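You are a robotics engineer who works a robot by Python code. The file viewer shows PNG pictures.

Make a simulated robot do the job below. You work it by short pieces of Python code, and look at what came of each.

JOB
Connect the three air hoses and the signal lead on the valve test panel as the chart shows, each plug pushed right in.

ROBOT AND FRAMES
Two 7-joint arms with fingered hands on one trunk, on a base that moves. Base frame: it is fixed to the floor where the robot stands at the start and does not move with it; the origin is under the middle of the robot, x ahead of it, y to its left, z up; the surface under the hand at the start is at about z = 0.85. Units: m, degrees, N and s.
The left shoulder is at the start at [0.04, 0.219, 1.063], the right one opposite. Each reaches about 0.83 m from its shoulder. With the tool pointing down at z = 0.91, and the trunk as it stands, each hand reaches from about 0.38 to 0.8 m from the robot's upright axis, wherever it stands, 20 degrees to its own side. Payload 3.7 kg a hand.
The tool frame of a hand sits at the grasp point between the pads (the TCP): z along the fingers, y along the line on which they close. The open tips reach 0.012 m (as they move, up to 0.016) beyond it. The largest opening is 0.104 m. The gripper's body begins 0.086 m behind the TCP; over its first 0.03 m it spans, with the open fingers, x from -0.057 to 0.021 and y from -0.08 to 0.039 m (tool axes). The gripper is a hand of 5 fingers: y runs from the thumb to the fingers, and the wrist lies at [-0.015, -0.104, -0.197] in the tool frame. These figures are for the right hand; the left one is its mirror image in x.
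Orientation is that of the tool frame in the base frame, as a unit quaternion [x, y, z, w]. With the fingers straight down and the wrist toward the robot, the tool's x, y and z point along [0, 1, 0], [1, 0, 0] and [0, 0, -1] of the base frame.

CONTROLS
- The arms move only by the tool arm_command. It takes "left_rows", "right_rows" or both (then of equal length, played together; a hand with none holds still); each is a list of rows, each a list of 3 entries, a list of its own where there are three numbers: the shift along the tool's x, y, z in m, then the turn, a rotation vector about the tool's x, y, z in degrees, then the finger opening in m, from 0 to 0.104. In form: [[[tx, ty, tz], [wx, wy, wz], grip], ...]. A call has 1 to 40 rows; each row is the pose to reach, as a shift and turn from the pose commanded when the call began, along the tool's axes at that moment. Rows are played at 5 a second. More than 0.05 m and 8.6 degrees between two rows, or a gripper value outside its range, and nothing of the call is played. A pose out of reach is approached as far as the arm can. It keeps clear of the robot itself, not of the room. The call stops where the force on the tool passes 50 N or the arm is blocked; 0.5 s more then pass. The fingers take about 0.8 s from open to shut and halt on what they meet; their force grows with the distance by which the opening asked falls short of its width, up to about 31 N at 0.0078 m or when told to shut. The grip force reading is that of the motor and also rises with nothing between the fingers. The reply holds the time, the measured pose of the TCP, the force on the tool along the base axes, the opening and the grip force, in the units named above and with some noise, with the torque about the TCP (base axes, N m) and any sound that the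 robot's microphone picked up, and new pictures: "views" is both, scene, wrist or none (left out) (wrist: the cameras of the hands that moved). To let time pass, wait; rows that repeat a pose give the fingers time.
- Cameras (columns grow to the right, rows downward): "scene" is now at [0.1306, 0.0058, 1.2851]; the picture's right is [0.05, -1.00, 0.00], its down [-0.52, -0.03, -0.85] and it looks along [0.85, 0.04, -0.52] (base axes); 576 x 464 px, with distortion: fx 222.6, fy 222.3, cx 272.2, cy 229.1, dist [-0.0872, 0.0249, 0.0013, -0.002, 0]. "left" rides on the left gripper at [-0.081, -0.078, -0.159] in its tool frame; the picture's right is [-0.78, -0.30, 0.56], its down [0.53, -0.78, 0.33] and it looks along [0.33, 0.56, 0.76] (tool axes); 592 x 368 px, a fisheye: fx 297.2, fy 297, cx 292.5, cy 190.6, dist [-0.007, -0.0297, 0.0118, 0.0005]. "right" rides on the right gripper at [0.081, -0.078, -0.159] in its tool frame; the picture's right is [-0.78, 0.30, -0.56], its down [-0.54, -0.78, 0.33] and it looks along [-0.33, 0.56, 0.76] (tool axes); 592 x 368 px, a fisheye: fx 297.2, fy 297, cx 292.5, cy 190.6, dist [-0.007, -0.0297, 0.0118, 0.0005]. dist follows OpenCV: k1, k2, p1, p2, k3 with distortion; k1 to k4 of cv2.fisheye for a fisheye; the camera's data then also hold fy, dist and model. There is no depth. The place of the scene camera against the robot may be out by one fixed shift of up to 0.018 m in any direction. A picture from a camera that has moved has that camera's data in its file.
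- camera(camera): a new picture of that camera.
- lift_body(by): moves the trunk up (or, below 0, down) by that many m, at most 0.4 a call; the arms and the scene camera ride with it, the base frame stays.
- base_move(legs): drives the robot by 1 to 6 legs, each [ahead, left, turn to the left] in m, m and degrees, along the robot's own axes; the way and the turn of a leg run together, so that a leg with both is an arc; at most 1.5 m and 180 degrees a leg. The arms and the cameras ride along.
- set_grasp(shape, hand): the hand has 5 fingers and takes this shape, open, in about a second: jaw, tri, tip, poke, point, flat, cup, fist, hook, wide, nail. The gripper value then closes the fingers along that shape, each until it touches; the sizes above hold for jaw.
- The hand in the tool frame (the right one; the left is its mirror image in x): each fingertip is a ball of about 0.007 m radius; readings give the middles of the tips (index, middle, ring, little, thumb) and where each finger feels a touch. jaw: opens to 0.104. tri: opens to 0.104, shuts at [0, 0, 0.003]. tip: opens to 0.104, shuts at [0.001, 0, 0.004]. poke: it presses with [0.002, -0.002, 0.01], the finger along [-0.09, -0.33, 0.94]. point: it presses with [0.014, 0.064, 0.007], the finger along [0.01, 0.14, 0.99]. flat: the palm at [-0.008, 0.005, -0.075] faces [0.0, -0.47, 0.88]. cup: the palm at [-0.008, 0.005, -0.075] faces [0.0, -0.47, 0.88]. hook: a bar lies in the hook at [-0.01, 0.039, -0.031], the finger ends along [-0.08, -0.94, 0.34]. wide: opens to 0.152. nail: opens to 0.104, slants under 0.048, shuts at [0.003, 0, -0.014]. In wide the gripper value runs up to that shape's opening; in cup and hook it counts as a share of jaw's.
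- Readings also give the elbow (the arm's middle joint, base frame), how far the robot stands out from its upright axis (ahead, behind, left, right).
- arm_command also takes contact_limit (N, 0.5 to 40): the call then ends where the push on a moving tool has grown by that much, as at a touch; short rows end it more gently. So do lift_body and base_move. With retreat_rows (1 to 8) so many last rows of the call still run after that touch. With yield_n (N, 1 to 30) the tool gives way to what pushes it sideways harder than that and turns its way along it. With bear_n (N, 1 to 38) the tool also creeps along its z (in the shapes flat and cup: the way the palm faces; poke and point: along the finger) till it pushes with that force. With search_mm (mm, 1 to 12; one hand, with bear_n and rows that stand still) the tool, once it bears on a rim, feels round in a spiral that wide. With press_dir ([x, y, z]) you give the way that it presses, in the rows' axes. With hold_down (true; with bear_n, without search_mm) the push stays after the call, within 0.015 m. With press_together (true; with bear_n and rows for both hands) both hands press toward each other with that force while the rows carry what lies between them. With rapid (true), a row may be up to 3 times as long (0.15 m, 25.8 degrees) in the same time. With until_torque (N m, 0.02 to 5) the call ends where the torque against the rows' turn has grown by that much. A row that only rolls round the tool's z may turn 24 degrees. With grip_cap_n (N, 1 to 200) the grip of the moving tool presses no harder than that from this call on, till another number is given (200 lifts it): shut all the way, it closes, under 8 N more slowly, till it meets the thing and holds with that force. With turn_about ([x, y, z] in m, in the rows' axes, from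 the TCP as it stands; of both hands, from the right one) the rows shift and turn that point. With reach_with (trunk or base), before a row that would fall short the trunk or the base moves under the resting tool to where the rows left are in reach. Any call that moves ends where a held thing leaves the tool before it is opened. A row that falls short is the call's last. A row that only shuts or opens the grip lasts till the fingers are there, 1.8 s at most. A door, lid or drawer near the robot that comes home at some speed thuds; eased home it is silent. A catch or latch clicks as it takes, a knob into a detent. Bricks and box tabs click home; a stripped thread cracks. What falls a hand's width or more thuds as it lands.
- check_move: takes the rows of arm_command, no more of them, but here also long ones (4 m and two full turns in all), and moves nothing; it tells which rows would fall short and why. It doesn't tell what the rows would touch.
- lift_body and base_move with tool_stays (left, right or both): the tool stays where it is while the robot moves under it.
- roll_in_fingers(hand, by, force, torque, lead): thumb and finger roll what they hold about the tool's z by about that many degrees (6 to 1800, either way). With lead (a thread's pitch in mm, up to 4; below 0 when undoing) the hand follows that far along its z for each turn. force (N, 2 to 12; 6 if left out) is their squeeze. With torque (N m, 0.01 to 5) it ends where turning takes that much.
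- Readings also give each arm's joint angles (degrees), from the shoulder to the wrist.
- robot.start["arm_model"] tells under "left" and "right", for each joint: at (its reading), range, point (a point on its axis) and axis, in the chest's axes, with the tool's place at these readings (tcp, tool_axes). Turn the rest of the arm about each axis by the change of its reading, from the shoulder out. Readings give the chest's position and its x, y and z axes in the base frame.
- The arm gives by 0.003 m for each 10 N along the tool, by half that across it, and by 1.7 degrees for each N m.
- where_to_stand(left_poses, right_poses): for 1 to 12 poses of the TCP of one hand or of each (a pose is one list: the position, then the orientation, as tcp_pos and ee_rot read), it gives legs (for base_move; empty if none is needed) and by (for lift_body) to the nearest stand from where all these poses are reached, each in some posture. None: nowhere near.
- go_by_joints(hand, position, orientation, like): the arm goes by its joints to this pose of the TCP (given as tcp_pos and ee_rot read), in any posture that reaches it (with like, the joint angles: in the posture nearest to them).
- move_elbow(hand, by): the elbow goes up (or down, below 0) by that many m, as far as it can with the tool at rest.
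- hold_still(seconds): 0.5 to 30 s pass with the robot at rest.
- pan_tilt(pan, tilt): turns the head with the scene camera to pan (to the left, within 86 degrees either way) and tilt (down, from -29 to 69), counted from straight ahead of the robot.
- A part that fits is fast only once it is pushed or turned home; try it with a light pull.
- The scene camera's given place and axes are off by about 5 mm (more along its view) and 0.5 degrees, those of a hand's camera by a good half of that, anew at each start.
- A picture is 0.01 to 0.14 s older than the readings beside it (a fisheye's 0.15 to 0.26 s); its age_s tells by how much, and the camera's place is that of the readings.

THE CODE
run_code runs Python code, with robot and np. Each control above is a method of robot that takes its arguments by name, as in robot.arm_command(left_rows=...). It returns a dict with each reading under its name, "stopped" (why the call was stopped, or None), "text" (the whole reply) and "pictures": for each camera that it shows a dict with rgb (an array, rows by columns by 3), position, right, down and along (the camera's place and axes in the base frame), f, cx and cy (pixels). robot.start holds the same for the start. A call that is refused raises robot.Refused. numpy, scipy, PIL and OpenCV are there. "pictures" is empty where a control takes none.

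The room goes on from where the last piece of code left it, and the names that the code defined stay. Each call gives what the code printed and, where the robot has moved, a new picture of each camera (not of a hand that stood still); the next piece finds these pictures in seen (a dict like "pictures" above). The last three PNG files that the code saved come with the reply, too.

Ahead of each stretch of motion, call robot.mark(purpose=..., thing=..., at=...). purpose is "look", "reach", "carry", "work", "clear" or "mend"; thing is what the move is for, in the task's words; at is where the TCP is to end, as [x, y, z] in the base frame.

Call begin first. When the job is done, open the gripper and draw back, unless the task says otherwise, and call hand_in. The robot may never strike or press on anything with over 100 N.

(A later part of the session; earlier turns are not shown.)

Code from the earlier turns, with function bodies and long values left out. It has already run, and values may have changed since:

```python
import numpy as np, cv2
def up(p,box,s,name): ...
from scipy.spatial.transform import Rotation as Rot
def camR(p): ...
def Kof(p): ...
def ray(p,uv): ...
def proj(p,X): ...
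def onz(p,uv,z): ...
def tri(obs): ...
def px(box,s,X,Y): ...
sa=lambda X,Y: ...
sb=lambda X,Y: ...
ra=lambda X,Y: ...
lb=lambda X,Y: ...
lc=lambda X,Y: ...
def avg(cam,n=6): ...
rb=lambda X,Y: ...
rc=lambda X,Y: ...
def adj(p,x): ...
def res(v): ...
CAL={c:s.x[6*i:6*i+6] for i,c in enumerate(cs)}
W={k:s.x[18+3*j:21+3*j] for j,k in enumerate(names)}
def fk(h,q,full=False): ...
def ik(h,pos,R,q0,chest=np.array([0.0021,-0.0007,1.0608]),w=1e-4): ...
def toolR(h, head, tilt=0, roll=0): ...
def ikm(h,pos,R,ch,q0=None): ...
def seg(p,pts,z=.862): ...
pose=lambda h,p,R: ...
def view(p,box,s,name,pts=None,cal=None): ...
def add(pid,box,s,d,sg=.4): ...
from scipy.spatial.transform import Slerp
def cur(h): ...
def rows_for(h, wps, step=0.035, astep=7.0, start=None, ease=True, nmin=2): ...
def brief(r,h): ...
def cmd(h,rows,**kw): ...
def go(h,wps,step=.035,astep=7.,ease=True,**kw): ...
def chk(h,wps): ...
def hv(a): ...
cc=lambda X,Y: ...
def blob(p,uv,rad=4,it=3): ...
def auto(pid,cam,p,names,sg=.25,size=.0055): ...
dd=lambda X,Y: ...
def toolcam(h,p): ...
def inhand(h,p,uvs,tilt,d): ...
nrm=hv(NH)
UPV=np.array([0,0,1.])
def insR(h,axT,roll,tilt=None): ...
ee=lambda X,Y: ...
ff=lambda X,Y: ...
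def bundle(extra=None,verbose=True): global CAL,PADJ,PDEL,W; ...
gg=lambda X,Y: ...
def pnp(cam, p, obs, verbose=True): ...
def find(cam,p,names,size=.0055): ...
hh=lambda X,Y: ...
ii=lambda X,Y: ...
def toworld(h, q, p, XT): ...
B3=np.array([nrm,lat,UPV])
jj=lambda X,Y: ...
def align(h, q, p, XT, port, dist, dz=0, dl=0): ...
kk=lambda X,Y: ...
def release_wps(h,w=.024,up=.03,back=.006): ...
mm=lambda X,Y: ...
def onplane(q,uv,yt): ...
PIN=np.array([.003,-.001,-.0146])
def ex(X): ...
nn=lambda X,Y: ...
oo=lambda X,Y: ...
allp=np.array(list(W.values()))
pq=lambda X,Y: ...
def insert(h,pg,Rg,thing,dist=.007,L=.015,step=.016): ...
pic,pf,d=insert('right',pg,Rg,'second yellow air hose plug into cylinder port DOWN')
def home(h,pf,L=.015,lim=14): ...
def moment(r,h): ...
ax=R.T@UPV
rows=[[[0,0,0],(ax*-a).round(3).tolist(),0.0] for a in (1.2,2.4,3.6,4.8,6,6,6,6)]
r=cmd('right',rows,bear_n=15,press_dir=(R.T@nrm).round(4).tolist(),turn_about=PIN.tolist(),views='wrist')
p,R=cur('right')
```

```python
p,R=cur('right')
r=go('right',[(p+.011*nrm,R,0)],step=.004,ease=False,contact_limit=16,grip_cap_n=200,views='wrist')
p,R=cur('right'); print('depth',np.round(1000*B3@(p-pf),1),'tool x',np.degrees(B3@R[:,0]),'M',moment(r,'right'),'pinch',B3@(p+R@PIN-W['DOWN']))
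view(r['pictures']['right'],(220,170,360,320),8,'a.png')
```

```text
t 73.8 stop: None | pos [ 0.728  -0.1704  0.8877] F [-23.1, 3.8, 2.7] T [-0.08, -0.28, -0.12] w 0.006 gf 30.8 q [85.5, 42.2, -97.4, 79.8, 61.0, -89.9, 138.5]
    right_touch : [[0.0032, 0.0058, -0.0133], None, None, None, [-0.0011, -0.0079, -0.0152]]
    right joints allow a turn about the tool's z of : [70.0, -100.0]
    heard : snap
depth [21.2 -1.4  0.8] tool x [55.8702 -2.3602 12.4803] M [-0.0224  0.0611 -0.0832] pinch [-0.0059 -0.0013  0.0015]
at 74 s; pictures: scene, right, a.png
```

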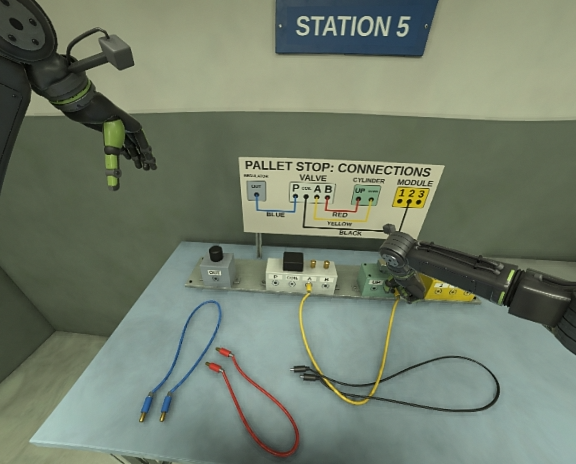

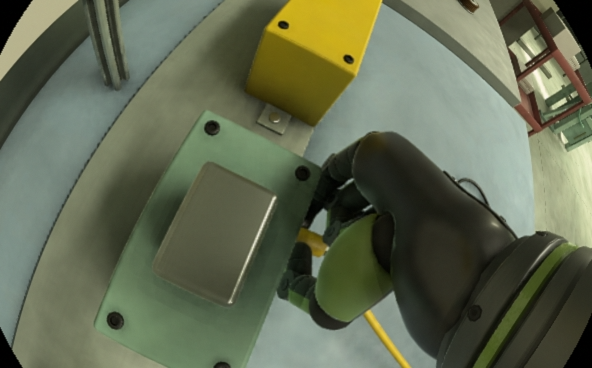

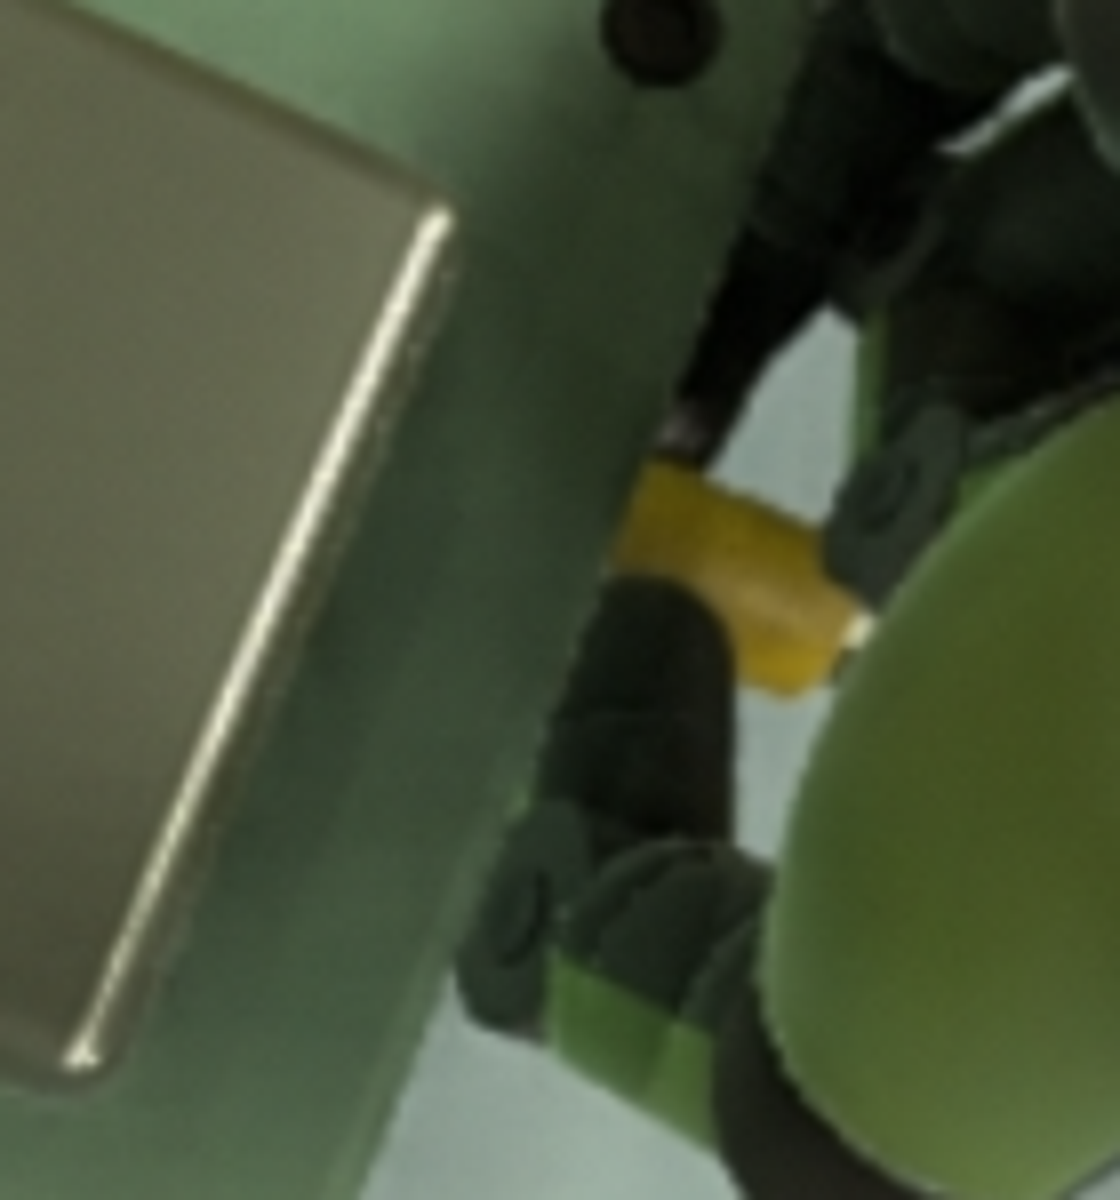

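```python
def pull(h,thing,lim=5,d=.014):
    p,R=cur(h); robot.mark(purpose='work',thing=thing+', light pull',at=(p-.003*nrm).tolist())
    r=go(h,[(p-d*nrm,R,0)],step=.002,ease=False,contact_limit=lim,views='wrist')
    print('moved',np.round(1000*B3@(np.array(r[h+'_tcp_pos'])-p),1)); return r
r=pull('right','yellow air hose plug in cylinder port DOWN',d=.012)
view(r['pictures']['right'],(220,170,360,320),8,'a.png')
```

```text
t 75.2 stop: None | pos [ 0.7259 -0.1692  0.8863] F [-1.5, -0.8, 0.6] T [-0.07, -0.03, -0.02] w 0.0063 gf 31.0 q [85.5, 43.3, -97.0, 81.9, 60.9, -90.4, 139.4]
    right_touch : [[0.0034, 0.0048, -0.0133], None, None, None, [0.0009, -0.0082, -0.0152]]
    right joints allow a turn about the tool's z of : [90.0, -110.0]
moved [-2.2  1.1 -1.4]
at 75 s; pictures: scene, left, a.png
```

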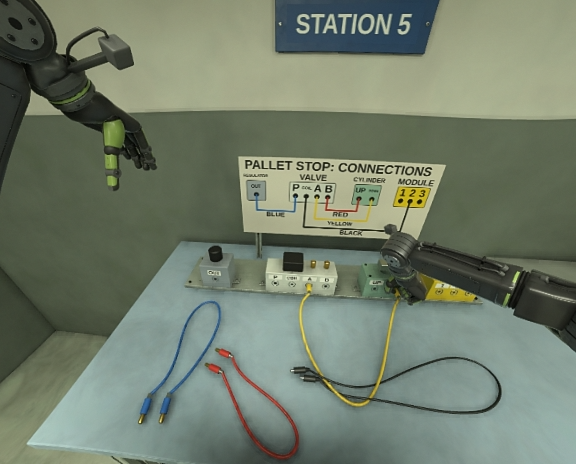

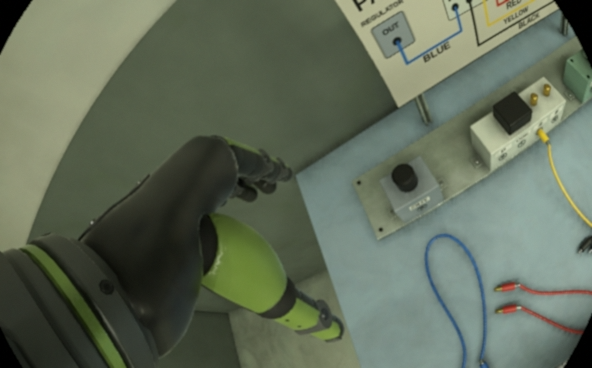

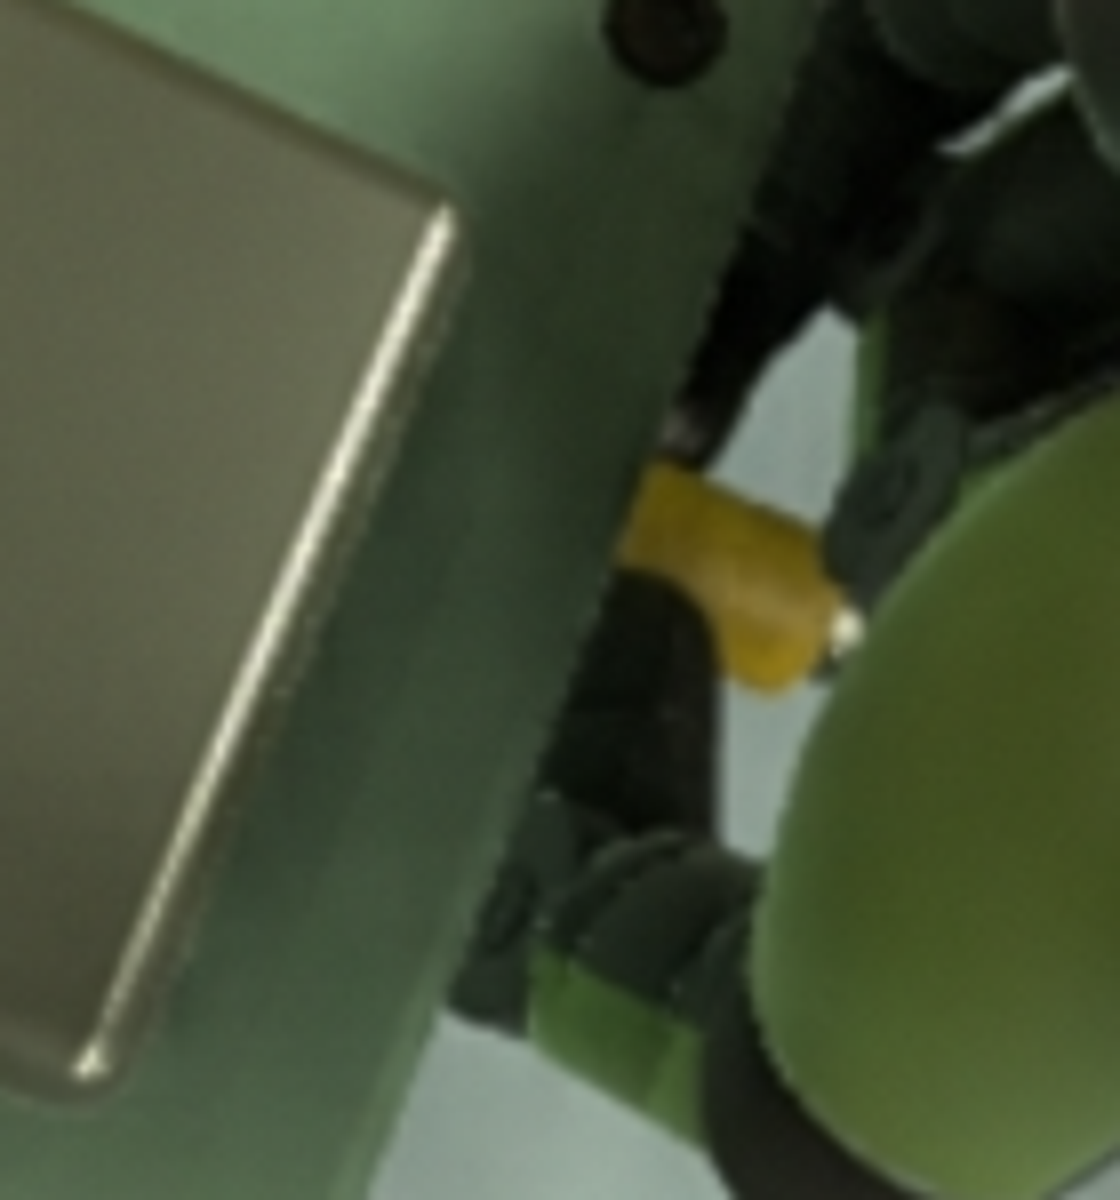

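```python
r=pull('right','yellow air hose plug in cylinder port DOWN',d=.0045,lim=6)
S16=robot.camera(camera='scene')['pictures']['scene']
view(S16,(270,330,520,440),6,'a.png')
```

```text
t 76.5 stop: stopped in row 3 (right hand): the force on the tool changed by as much as was asked; the commanded pose now lies on the row's line, as far along as the tool got | pos [ 0.7237 -0.1689  0.8863] F [3.4, 0.6, 0.3] T [-0.01, 0.06, -0.07] w 0.0054 gf 31.3 q [85.5, 43.6, -96.7, 82.4, 61.0, -90.6, 139.5]
    right_touch : [[0.0036, 0.005, -0.0131], None, None, None, [0.0004, -0.0087, -0.0142]]
    right joints allow a turn about the tool's z of : [70.0, -110.0]
    stopped in row 3 (right hand) : the force on the tool changed by as much as was asked; the commanded pose now lies on the row's line, as far along as the tool got
moved [-2.2  0.2  0. ]
at 77 s; pictures: scene, a.png
```

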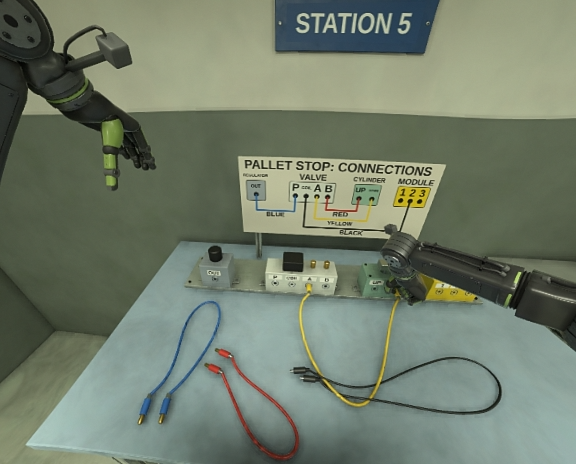

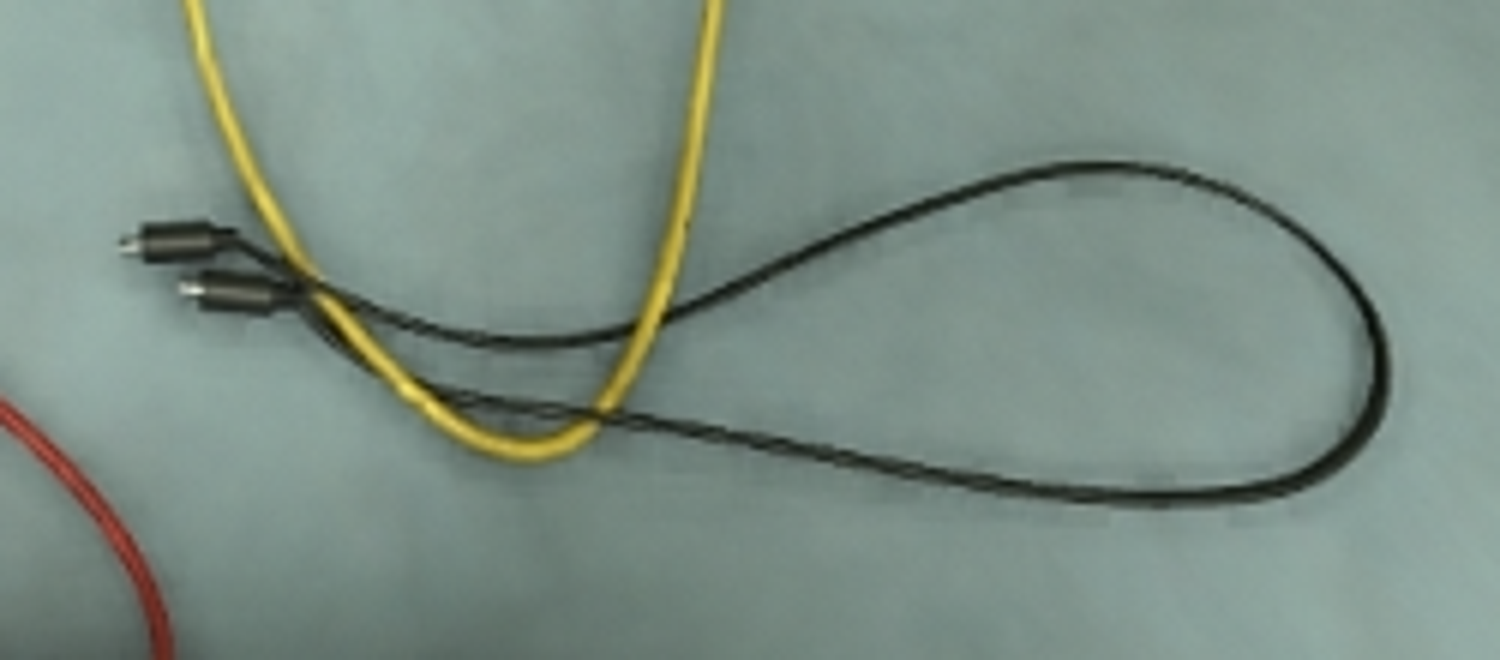

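```python
qS=pnp('scene',S16,find('scene',S16,['OUT','P','COIL','B','UP','sc1','sc2','pl1','ch1','chC']))
rr=lambda X,Y:px((270,330),6,X,Y)
seg(qS,[rr(120,244),rr(142,243),rr(212,239),rr(236,237)],.857); seg(qS,[rr(180,289),rr(203,290),rr(275,295),rr(298,297)],.857)
TILT=8
pc=np.array([.522,.119,.857]); Rg=toolR('right',90,TILT,-1); grasp=pc-Rg@PIN; hover=grasp+[0,0,.04]
w1,w2=release_wps('right',up=.03,back=.012)
mid=(np.array([.62,-.04,.94]),Slerp([0,1],Rot.from_matrix([w2[1],Rg]))(.55).as_matrix(),.026)
chk('right',[w2,mid,(hover,Rg,.024),(grasp,Rg,.024)])
```

```text
OUT [-0.2 -0.2]; P [-0.2 -0.3]; COIL [-0.1  0. ]; B [-0.2 -0.1]; UP [-0.1 -0.1]; sc1 [-0.3  0. ]; sc2 [-0.  -0.2]; pl1 [-0.1 -0.2]; ch1 [ 0.1 -0.1]; chC [ 0. -0.]; 
pnp [0.1 0.  0.1] [-0.04  0.01 -0.04] rms px 0.08
[array([0.5195, 0.14  , 0.857 ]), array([0.5201, 0.1317, 0.857 ]), array([0.5225, 0.1052, 0.857 ]), array([0.5235, 0.096 , 0.857 ])] [np.float64(8.3), np.float64(26.6), np.float64(9.2)] 95.2
[array([0.504 , 0.1182, 0.857 ]), array([0.504 , 0.1097, 0.857 ]), array([0.503 , 0.0834, 0.857 ]), array([0.5025, 0.075 , 0.857 ])] [np.float64(8.4), np.float64(26.4), np.float64(8.4)] 87.9
18 every row is in reach
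right fingertips at the last pose, as now bent (base frame): [[0.532, 0.119, 0.855], [0.52, 0.101, 0.898], [0.518, 0.084, 0.904], [0.517, 0.071, 0.906], [0.511, 0.116, 0.857]]
at 77 s; pictures: scene
```

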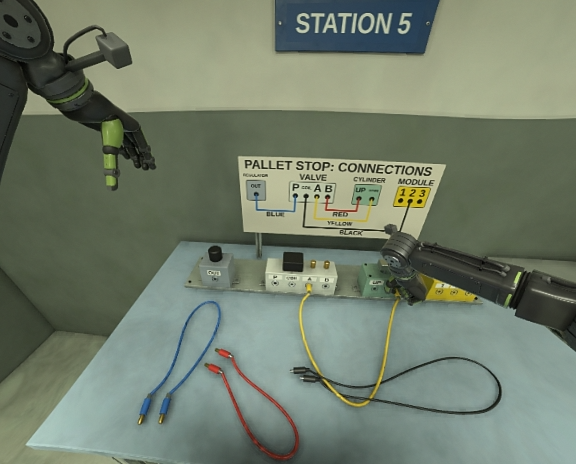

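```python
pc=np.array([.5213,.118,.857]); Rg=toolR('right',85,TILT,-1); grasp=pc-Rg@PIN; hover=grasp+[0,.008,.036]
w1,w2=release_wps('right',up=.03,back=.014)
robot.mark(purpose='clear',thing='yellow air hose plug in cylinder port DOWN',at=w2[0].tolist())
r=go('right',w1,ease=False,grip_cap_n=15)
mid=(np.array([.62,-.04,.94]),Slerp([0,1],Rot.from_matrix([w2[1],Rg]))(.55).as_matrix(),.024)
robot.mark(purpose='reach',thing='black signal lead plug',at=grasp.tolist())
r=go('right',[w2,mid,(hover,Rg,.024)],step=.03)
A17=avg('right',3); view(A17,(200,160,360,330),8,'a.png')
S17=avg('scene',2); view(S17,(260,250,480,340),7,'b.png')
```

```text
t 78.0 stop: None | pos [ 0.7239 -0.1691  0.8874] F [0.6, 0.3, 0.6] T [0.0, 0.0, 0.0] w 0.0247 gf 0.0 q [85.4, 43.5, -96.7, 82.2, 61.0, -90.5, 139.3]
    right joints allow a turn about the tool's z of : [90.0, -110.0]
t 82.6 stop: None | pos [0.5237 0.1241 0.8778] F [-0.1, -0.5, 0.2] T [0.01, -0.03, -0.01] w 0.0244 gf 0.0 q [85.8, 27.3, -107.7, 132.8, 35.8, -88.3, 119.6]
    right joints allow a turn about the tool's z of : [60.0, -90.0]
at 83 s; pictures: scene, right, a.png, b.png
```

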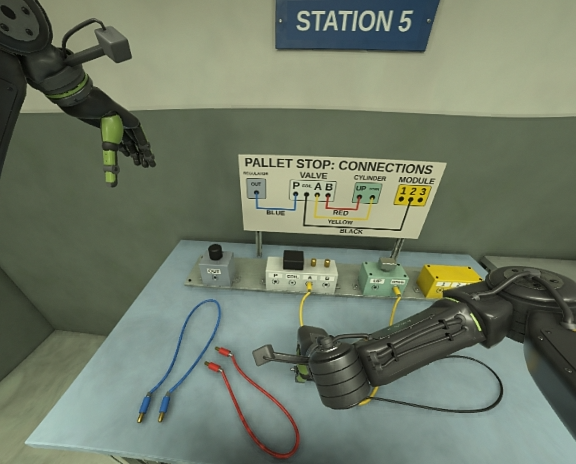

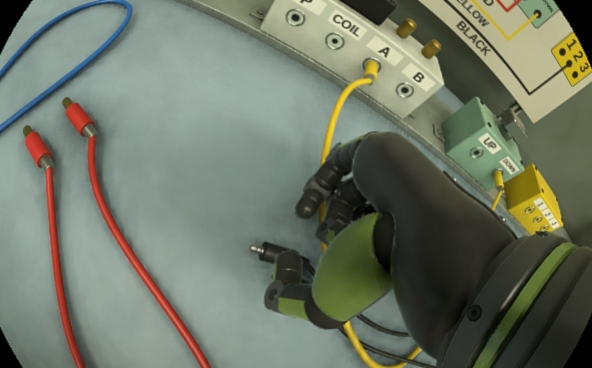

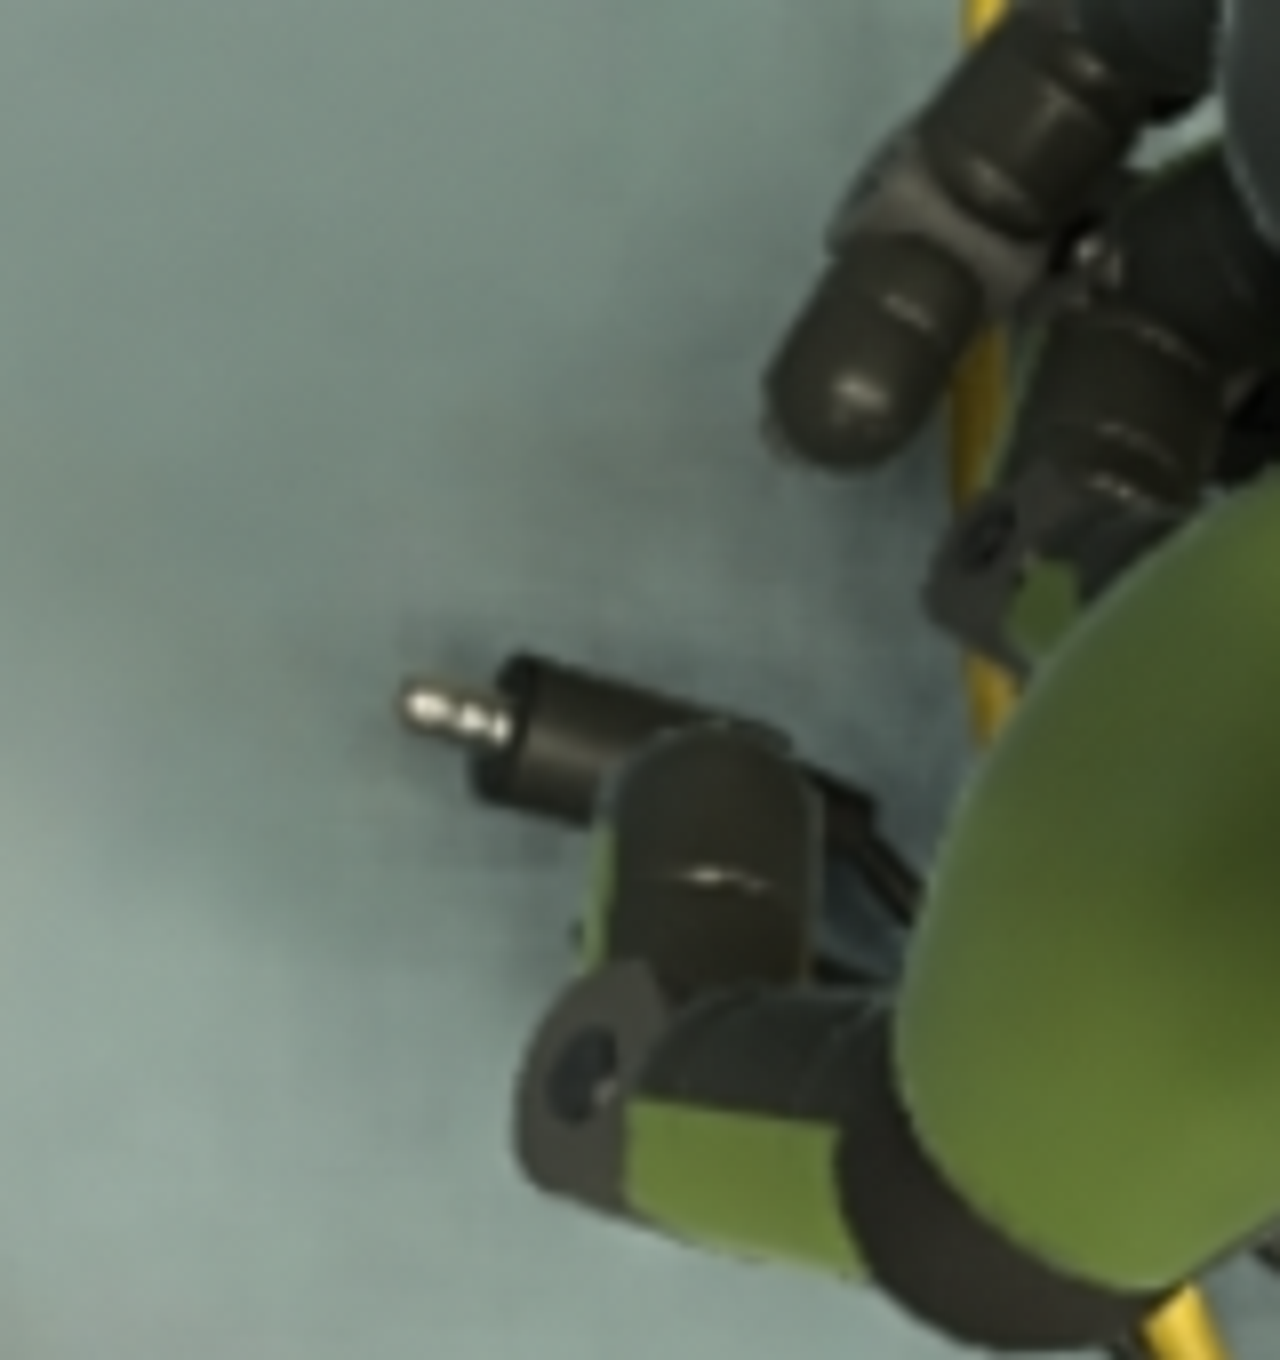

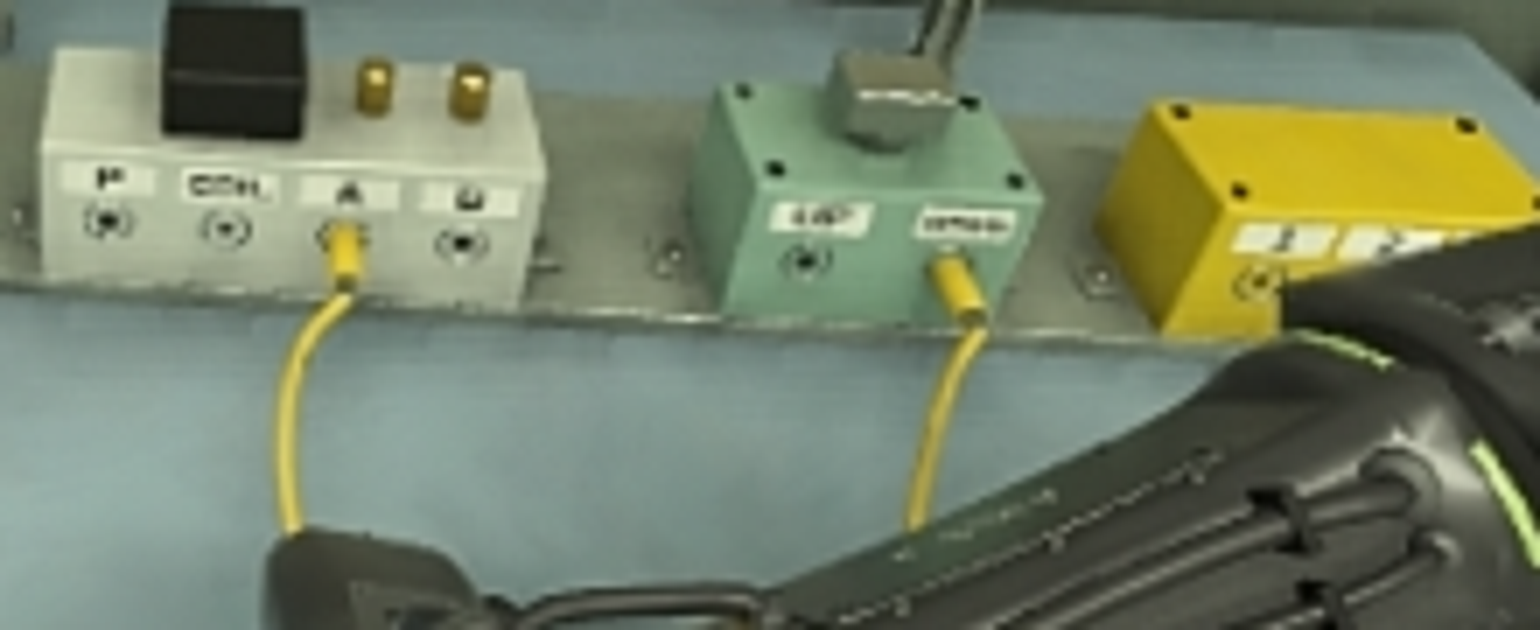

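```python
tt=lambda X,Y:px((200,160),8,X,Y)
qa=adj(A17,CAL['right']); q17=pnp('right',A17,find('right',A17,['P','COIL','B','UP']))
for q in (qa,q17):
    seg(q,[tt(403,700),tt(501,728)],.8575); seg(q,[tt(525,653),tt(790,742)],.8575); seg(q,[tt(525,653),tt(478,800)],.8575); print(onz(q,tt(573,935),.8575), onz(q,tt(873,815),.8575))
print(cur('right')[0]+cur('right')[1]@PIN)
```

```text
P [0.1 0.8]; COIL [-0.1  0.6]; B [-0.5  0.3]; UP [-0.6  0.2]; 
pnp [-0.2  0.1 -1. ] [0.04 0.05 0.01] rms px 0.08
[array([0.5181, 0.1396, 0.8575]), array([0.5191, 0.1306, 0.8575])] [np.float64(9.1)] 96.2
[array([0.5265, 0.1304, 0.8575]), array([0.5281, 0.104 , 0.8575])] [np.float64(26.5)] 93.5
[array([0.5265, 0.1304, 0.8575]), array([0.5122, 0.1308, 0.8575])] [np.float64(14.3)] -1.8
[0.5038 0.1195 0.8575] [0.5243 0.0942 0.8575]
[array([0.518 , 0.1398, 0.8575]), array([0.5189, 0.1308, 0.8575])] [np.float64(9.1)] 96.2
[array([0.5264, 0.1305, 0.8575]), array([0.528 , 0.104 , 0.8575])] [np.float64(26.6)] 93.5
[array([0.5264, 0.1305, 0.8575]), array([0.512 , 0.131 , 0.8575])] [np.float64(14.4)] -1.8
[0.5036 0.1196 0.8575] [0.5242 0.0942 0.8575]
[0.5225 0.1251 0.8927]
at 83 s; pictures: none, as the robot has not moved
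```

```python
pc=np.array([.5212,.117,.8572]); Rg=toolR('right',86,TILT,-1); grasp=pc-Rg@PIN
f=hv(94)
r=go('right',[(grasp+.011*f+[0,0,.014],Rg,.020),(grasp+.011*f+[0,0,.003],Rg,.020),(grasp+.002*f+[0,0,.0015],Rg,.020),(grasp+[0,0,-.003],Rg,.020)],step=.005,contact_limit=3,ease=False,views='wrist')
p,R=cur('right'); print('pinch at',p+R@PIN)
A18=r['pictures']['right']; view(A18,(220,170,360,320),8,'a.png')
```

```text
t 85.3 stop: stopped in row 10 (right hand): the force on the tool changed by as much as was asked; the commanded pose now lies on the row's line, as far along as the tool got | pos [0.524  0.1189 0.8424] F [0.5, 0.0, 2.8] T [-0.01, 0.08, -0.05] w 0.021 gf 0.1 q [82.4, 28.3, -111.7, 130.8, 29.8, -85.2, 119.4]
    right_touch : [None, None, None, None, [-0.0019, -0.0193, -0.0082]]
    right joints allow a turn about the tool's z of : [70.0, -360.0]
    stopped in row 10 (right hand) : the force on the tool changed by as much as was asked; the commanded pose now lies on the row's line, as far along as the tool got
pinch at [0.5229 0.12   0.8573]
at 85 s; pictures: scene, right, a.png
```

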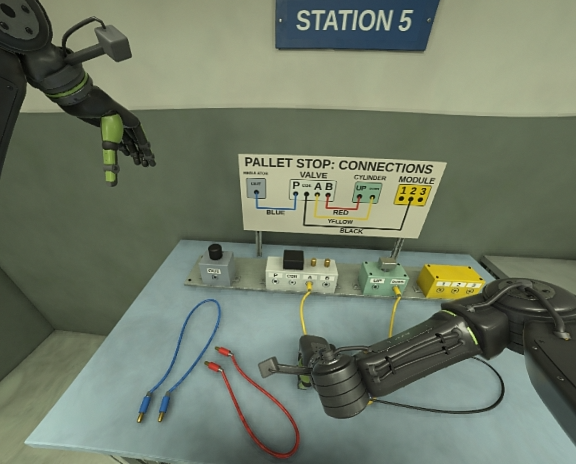

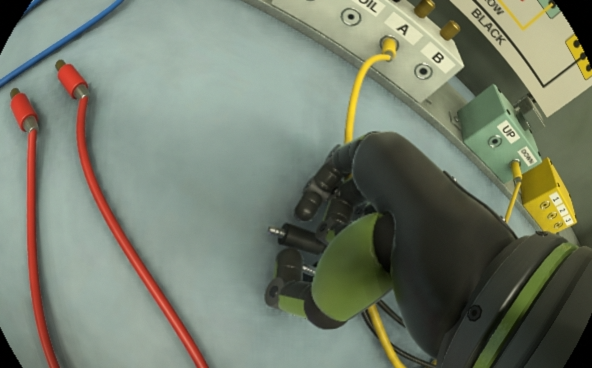

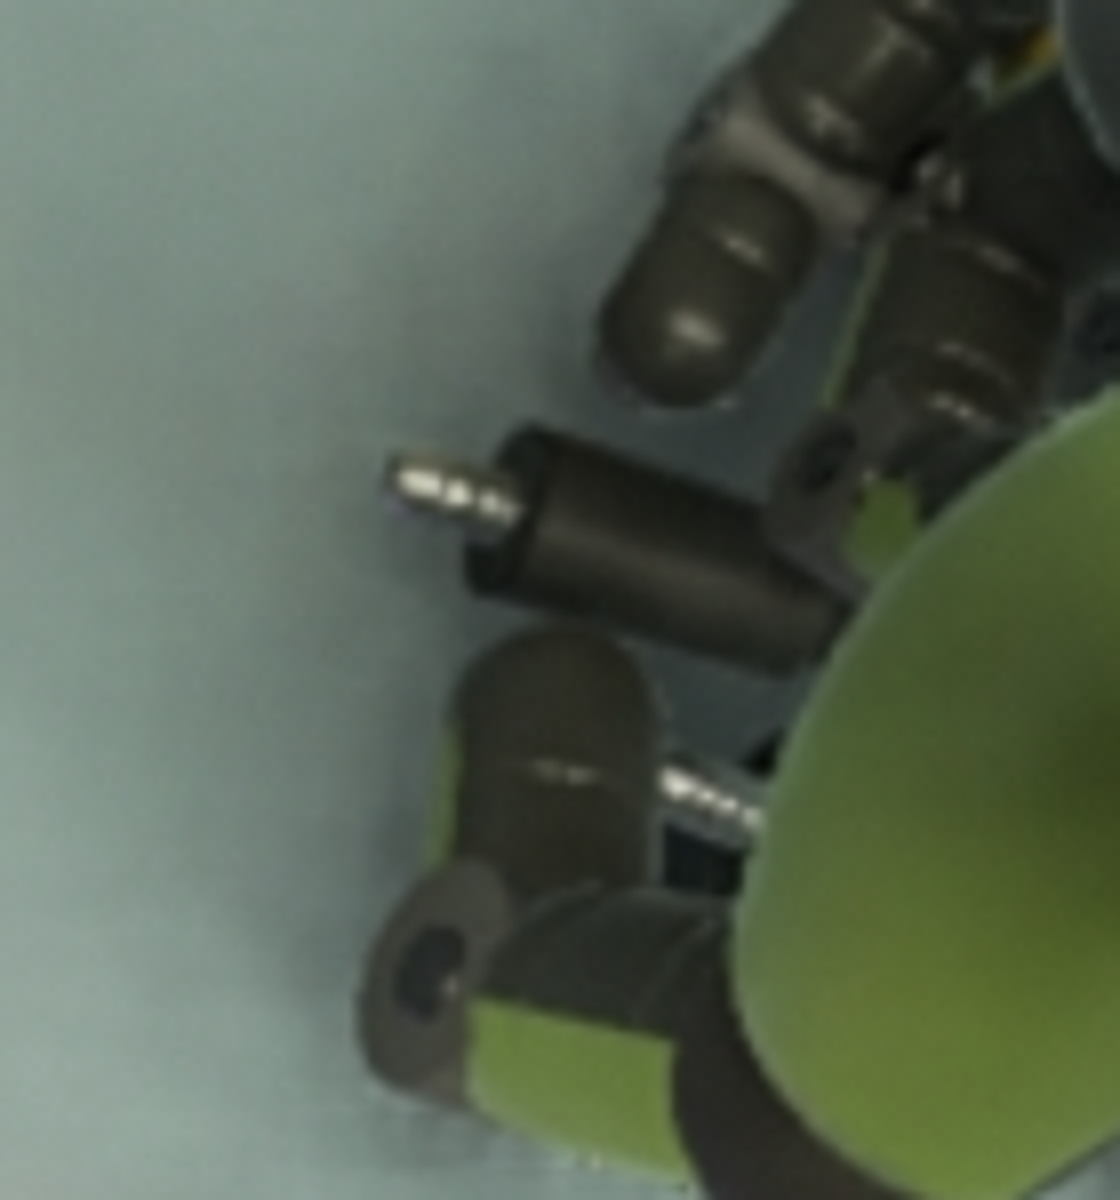

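```python
X=inhand('right',A18,[ii(388,476),ii(502,510)],TILT,-.0148); print(X)
p,R=cur('right'); d=R.T@(-.005*hv(94)+[0,0,.0008]); d2=R.T@(-.005*hv(94)+[0,0,.0002])
r=cmd('right',[[(d*.5).tolist(),[0,0,0],.02],[d.tolist(),[0,0,0],.02],[d2.tolist(),[0,0,0],.02],[d2.tolist(),[0,0,0],0.]],grip_cap_n=15,views='wrist'); print(r['right_fingertips'])
A19=r['pictures']['right']; view(A19,(220,170,360,320),8,'a.png'); pg19=cur('right')
```

```text
[[ 0.0202 -0.0048 -0.0121]
 [ 0.0112 -0.0029 -0.0134]]
t 87.1 stop: None | pos [0.5219 0.1134 0.8442] F [0.5, 0.7, -0.4] T [0.02, 0.02, -0.06] w 0.0099 gf 7.1 q [82.3, 29.2, -111.9, 131.3, 29.4, -85.0, 119.2]
    right_touch : [[0.0025, 0.0054, -0.015], None, None, None, [0.0045, -0.008, -0.0152]]
    right joints allow a turn about the tool's z of : [70.0, -360.0]
[[0.0043, 0.0098, -0.0154], [-0.0084, -0.0037, -0.0512], [-0.0247, -0.0069, -0.0591], [-0.0358, -0.0085, -0.0647], [0.0029, -0.0124, -0.0163]]
at 87 s; pictures: scene, right, a.png
```

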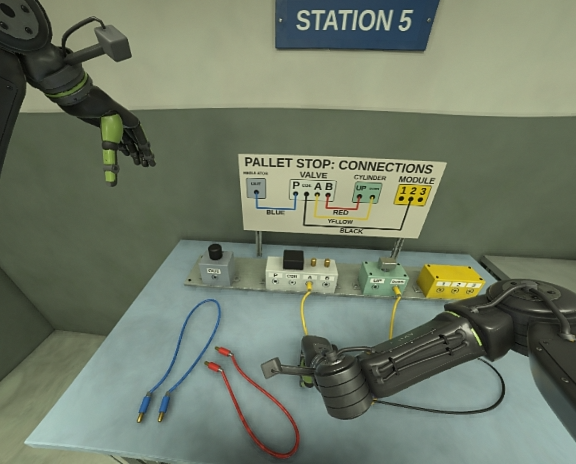

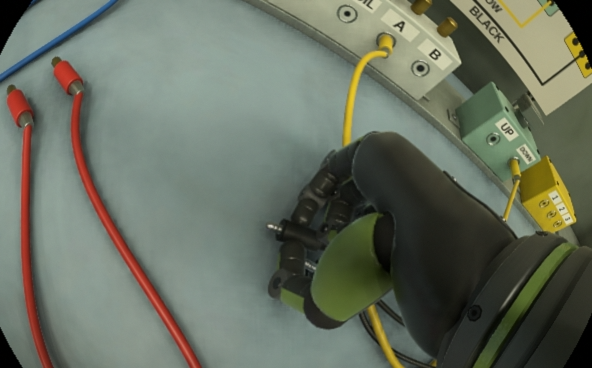

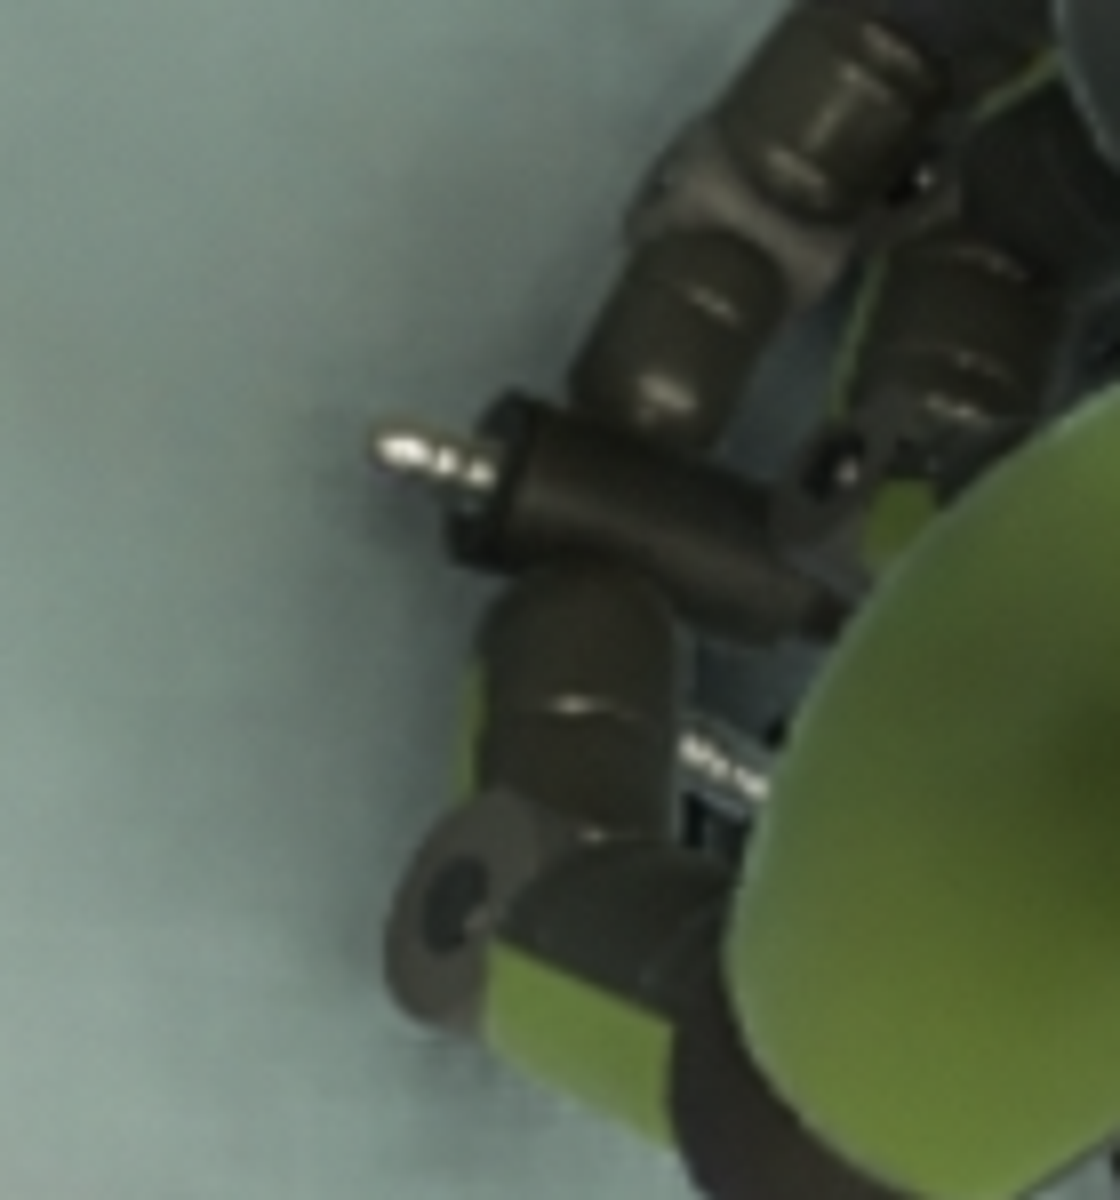

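```python
p,R=cur('right'); Rn=Rot.from_rotvec([0,0,np.radians(7)]).as_matrix()@R
pin=p+R@PIN; pn=pin-.007*hv(95)+[0,0,-.001]-Rn@PIN
r=cmd('right',[[[0,0,0],[0,0,0],.02]])
r=go('right',[(pn,Rn,.02)],step=.003,astep=3)
r=cmd('right',[[[0,0,0],[0,0,0],0.0]],grip_cap_n=15,views='wrist'); print(r['right_fingertips'])
A19=r['pictures']['right']; view(A19,(220,170,360,320),8,'a.png'); pg19=cur('right')
```

```text
t 88.4 stop: None | pos [0.5218 0.1137 0.8447] F [-0.2, 0.0, 0.0] T [0.01, 0.01, -0.01] w 0.0208 gf 0.0 q [82.4, 29.2, -111.8, 131.4, 29.4, -85.0, 119.2]
    left_mean force : [0.25, -0.13, 0.0]
    right_mean force : [0.1, -0.17, 0.62]
    right_touch : [None, None, None, None, [-0.0024, -0.0204, -0.007]]
    right joints allow a turn about the tool's z of : [70.0, -360.0]
t 89.8 stop: None | pos [0.5237 0.1056 0.8438] F [0.5, 0.7, 2.9] T [0.0, 0.0, -0.02] w 0.0198 gf 0.1 q [83.9, 33.4, -113.5, 132.2, 27.9, -77.8, 112.6]
    right_touch : [None, None, None, None, [-0.0019, -0.0188, -0.0078]]
    right joints allow a turn about the tool's z of : [80.0, -80.0]
t 90.6 stop: None | pos [0.5241 0.1051 0.8438] F [0.6, 1.2, 2.5] T [-0.01, 0.01, -0.01] w 0.0116 gf 11.4 q [83.9, 33.4, -113.5, 132.2, 27.8, -77.8, 112.6]
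    left_mean force : [-0.29, 0.28, -0.25]
    right_mean force : [-0.34, 0.24, 2.71]
    right_touch : [[0.0035, 0.0083, -0.0102], None, None, None, [0.001, -0.011, -0.0121]]
    right joints allow a turn about the tool's z of : [80.0, -80.0]
[[0.0036, 0.0119, -0.0139], [-0.0087, -0.0041, -0.0472], [-0.0244, -0.0079, -0.0556], [-0.0369, -0.0079, -0.0622], [0.0032, -0.0159, -0.0164]]
at 91 s; pictures: scene, right, a.png
```

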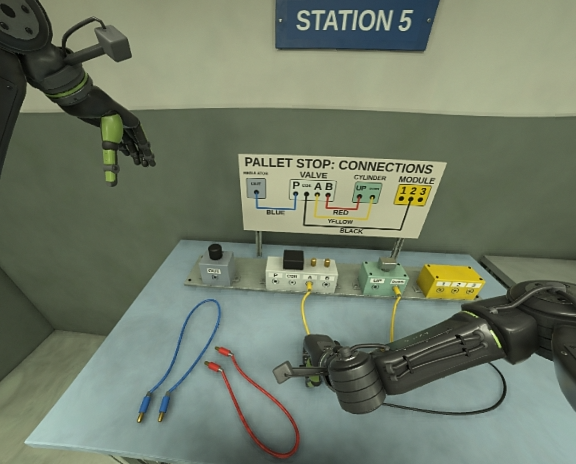

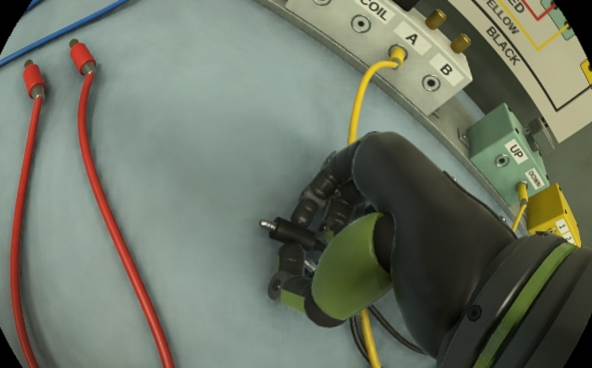

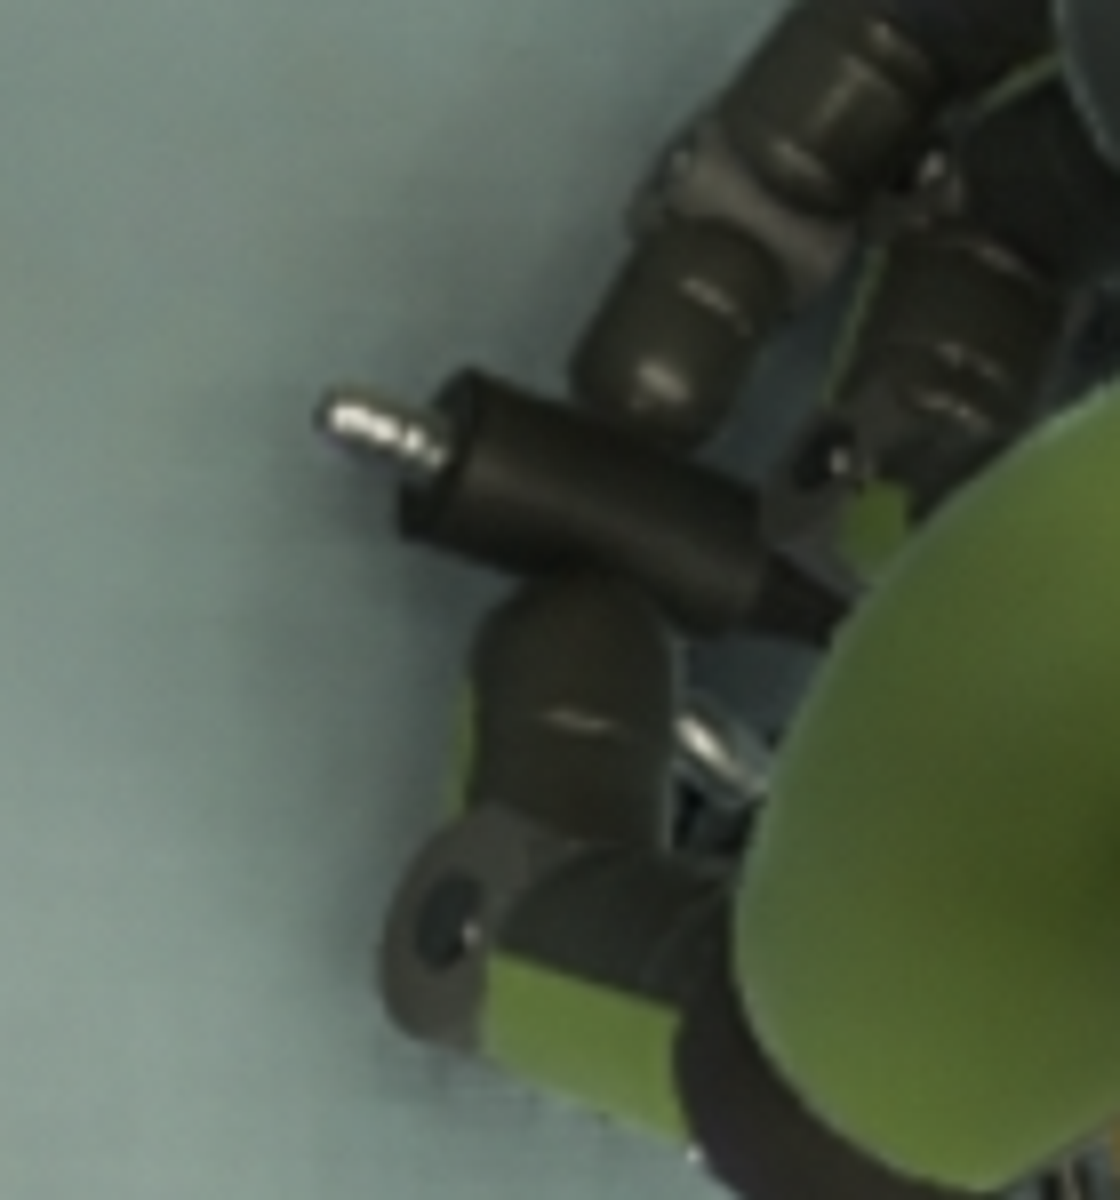

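```python
X=inhand('right',A19,[ii(319,408),ii(438,455),ii(735,570)],TILT,-.0147); a=X[0]-X[-1]; print(X,a/np.linalg.norm(a),np.linalg.norm(np.diff(X,axis=0),axis=1))
tipT=X[0]; axT=a/np.linalg.norm(a)
Ri=insR('right',axT,8); pre=W['M2']-.065*nrm-Ri@tipT
p,R=cur('right'); sl=Slerp([0,1],Rot.from_matrix([R,Ri]))
wps=[(p+[0,0,.025],R,0),(np.array([.55,.0,.915]),sl(.3).as_matrix(),0),(np.array([.595,-.22,.915]),sl(.75).as_matrix(),0),(pre,Ri,0)]
rows=rows_for('right',wps,.026,6); t=robot.check_move(right_rows=rows)['text']; print(len(rows),t)
if t.startswith('every'):
    robot.mark(purpose='carry',thing='black signal lead plug to module port 2',at=pre.tolist())
    r=cmd('right',rows,grip_cap_n=20); print(r['right_fingertips'])
    A20=robot.camera(camera='right')['pictures']['right']; S20=robot.camera(camera='scene')['pictures']['scene']
    view(A20,(220,170,360,320),8,'a.png'); view(A20,(0,0,400,368),4,'b.png',allp,CAL['right']); view(S20,(410,255,520,365),10,'c.png',allp,CAL['scene'])
```

```text
[[ 0.0268 -0.0024 -0.0111]
 [ 0.0173 -0.0013 -0.0124]
 [-0.0081  0.0017 -0.016 ]] [ 0.9834 -0.1172  0.1382] [0.0097 0.0257]
22 every row is in reach
right fingertips at the last pose, as now bent (base frame): [[0.637, -0.355, 0.896], [0.622, -0.343, 0.932], [0.605, -0.338, 0.938], [0.593, -0.336, 0.943], [0.639, -0.332, 0.9]]
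t 96.5 stop: None | pos [ 0.6358 -0.3429  0.8836] F [-0.5, 0.9, 0.3] T [0.02, -0.03, 0.0] w 0.0076 gf 8.2 q [88.9, 66.5, -101.8, 86.8, 62.1, -87.1, 126.2]
    right_touch : [[0.0032, 0.0061, -0.0134], None, None, None, [0.0035, -0.0071, -0.014]]
    right joints allow a turn about the tool's z of : [80.0, -90.0]
[[0.0035, 0.0099, -0.0135], [-0.0078, -0.0027, -0.0582], [-0.025, -0.0037, -0.066], [-0.0374, -0.006, -0.0713], [0.0035, -0.0125, -0.0154]]
at 97 s; pictures: scene, right, a.png, b.png, c.png
```

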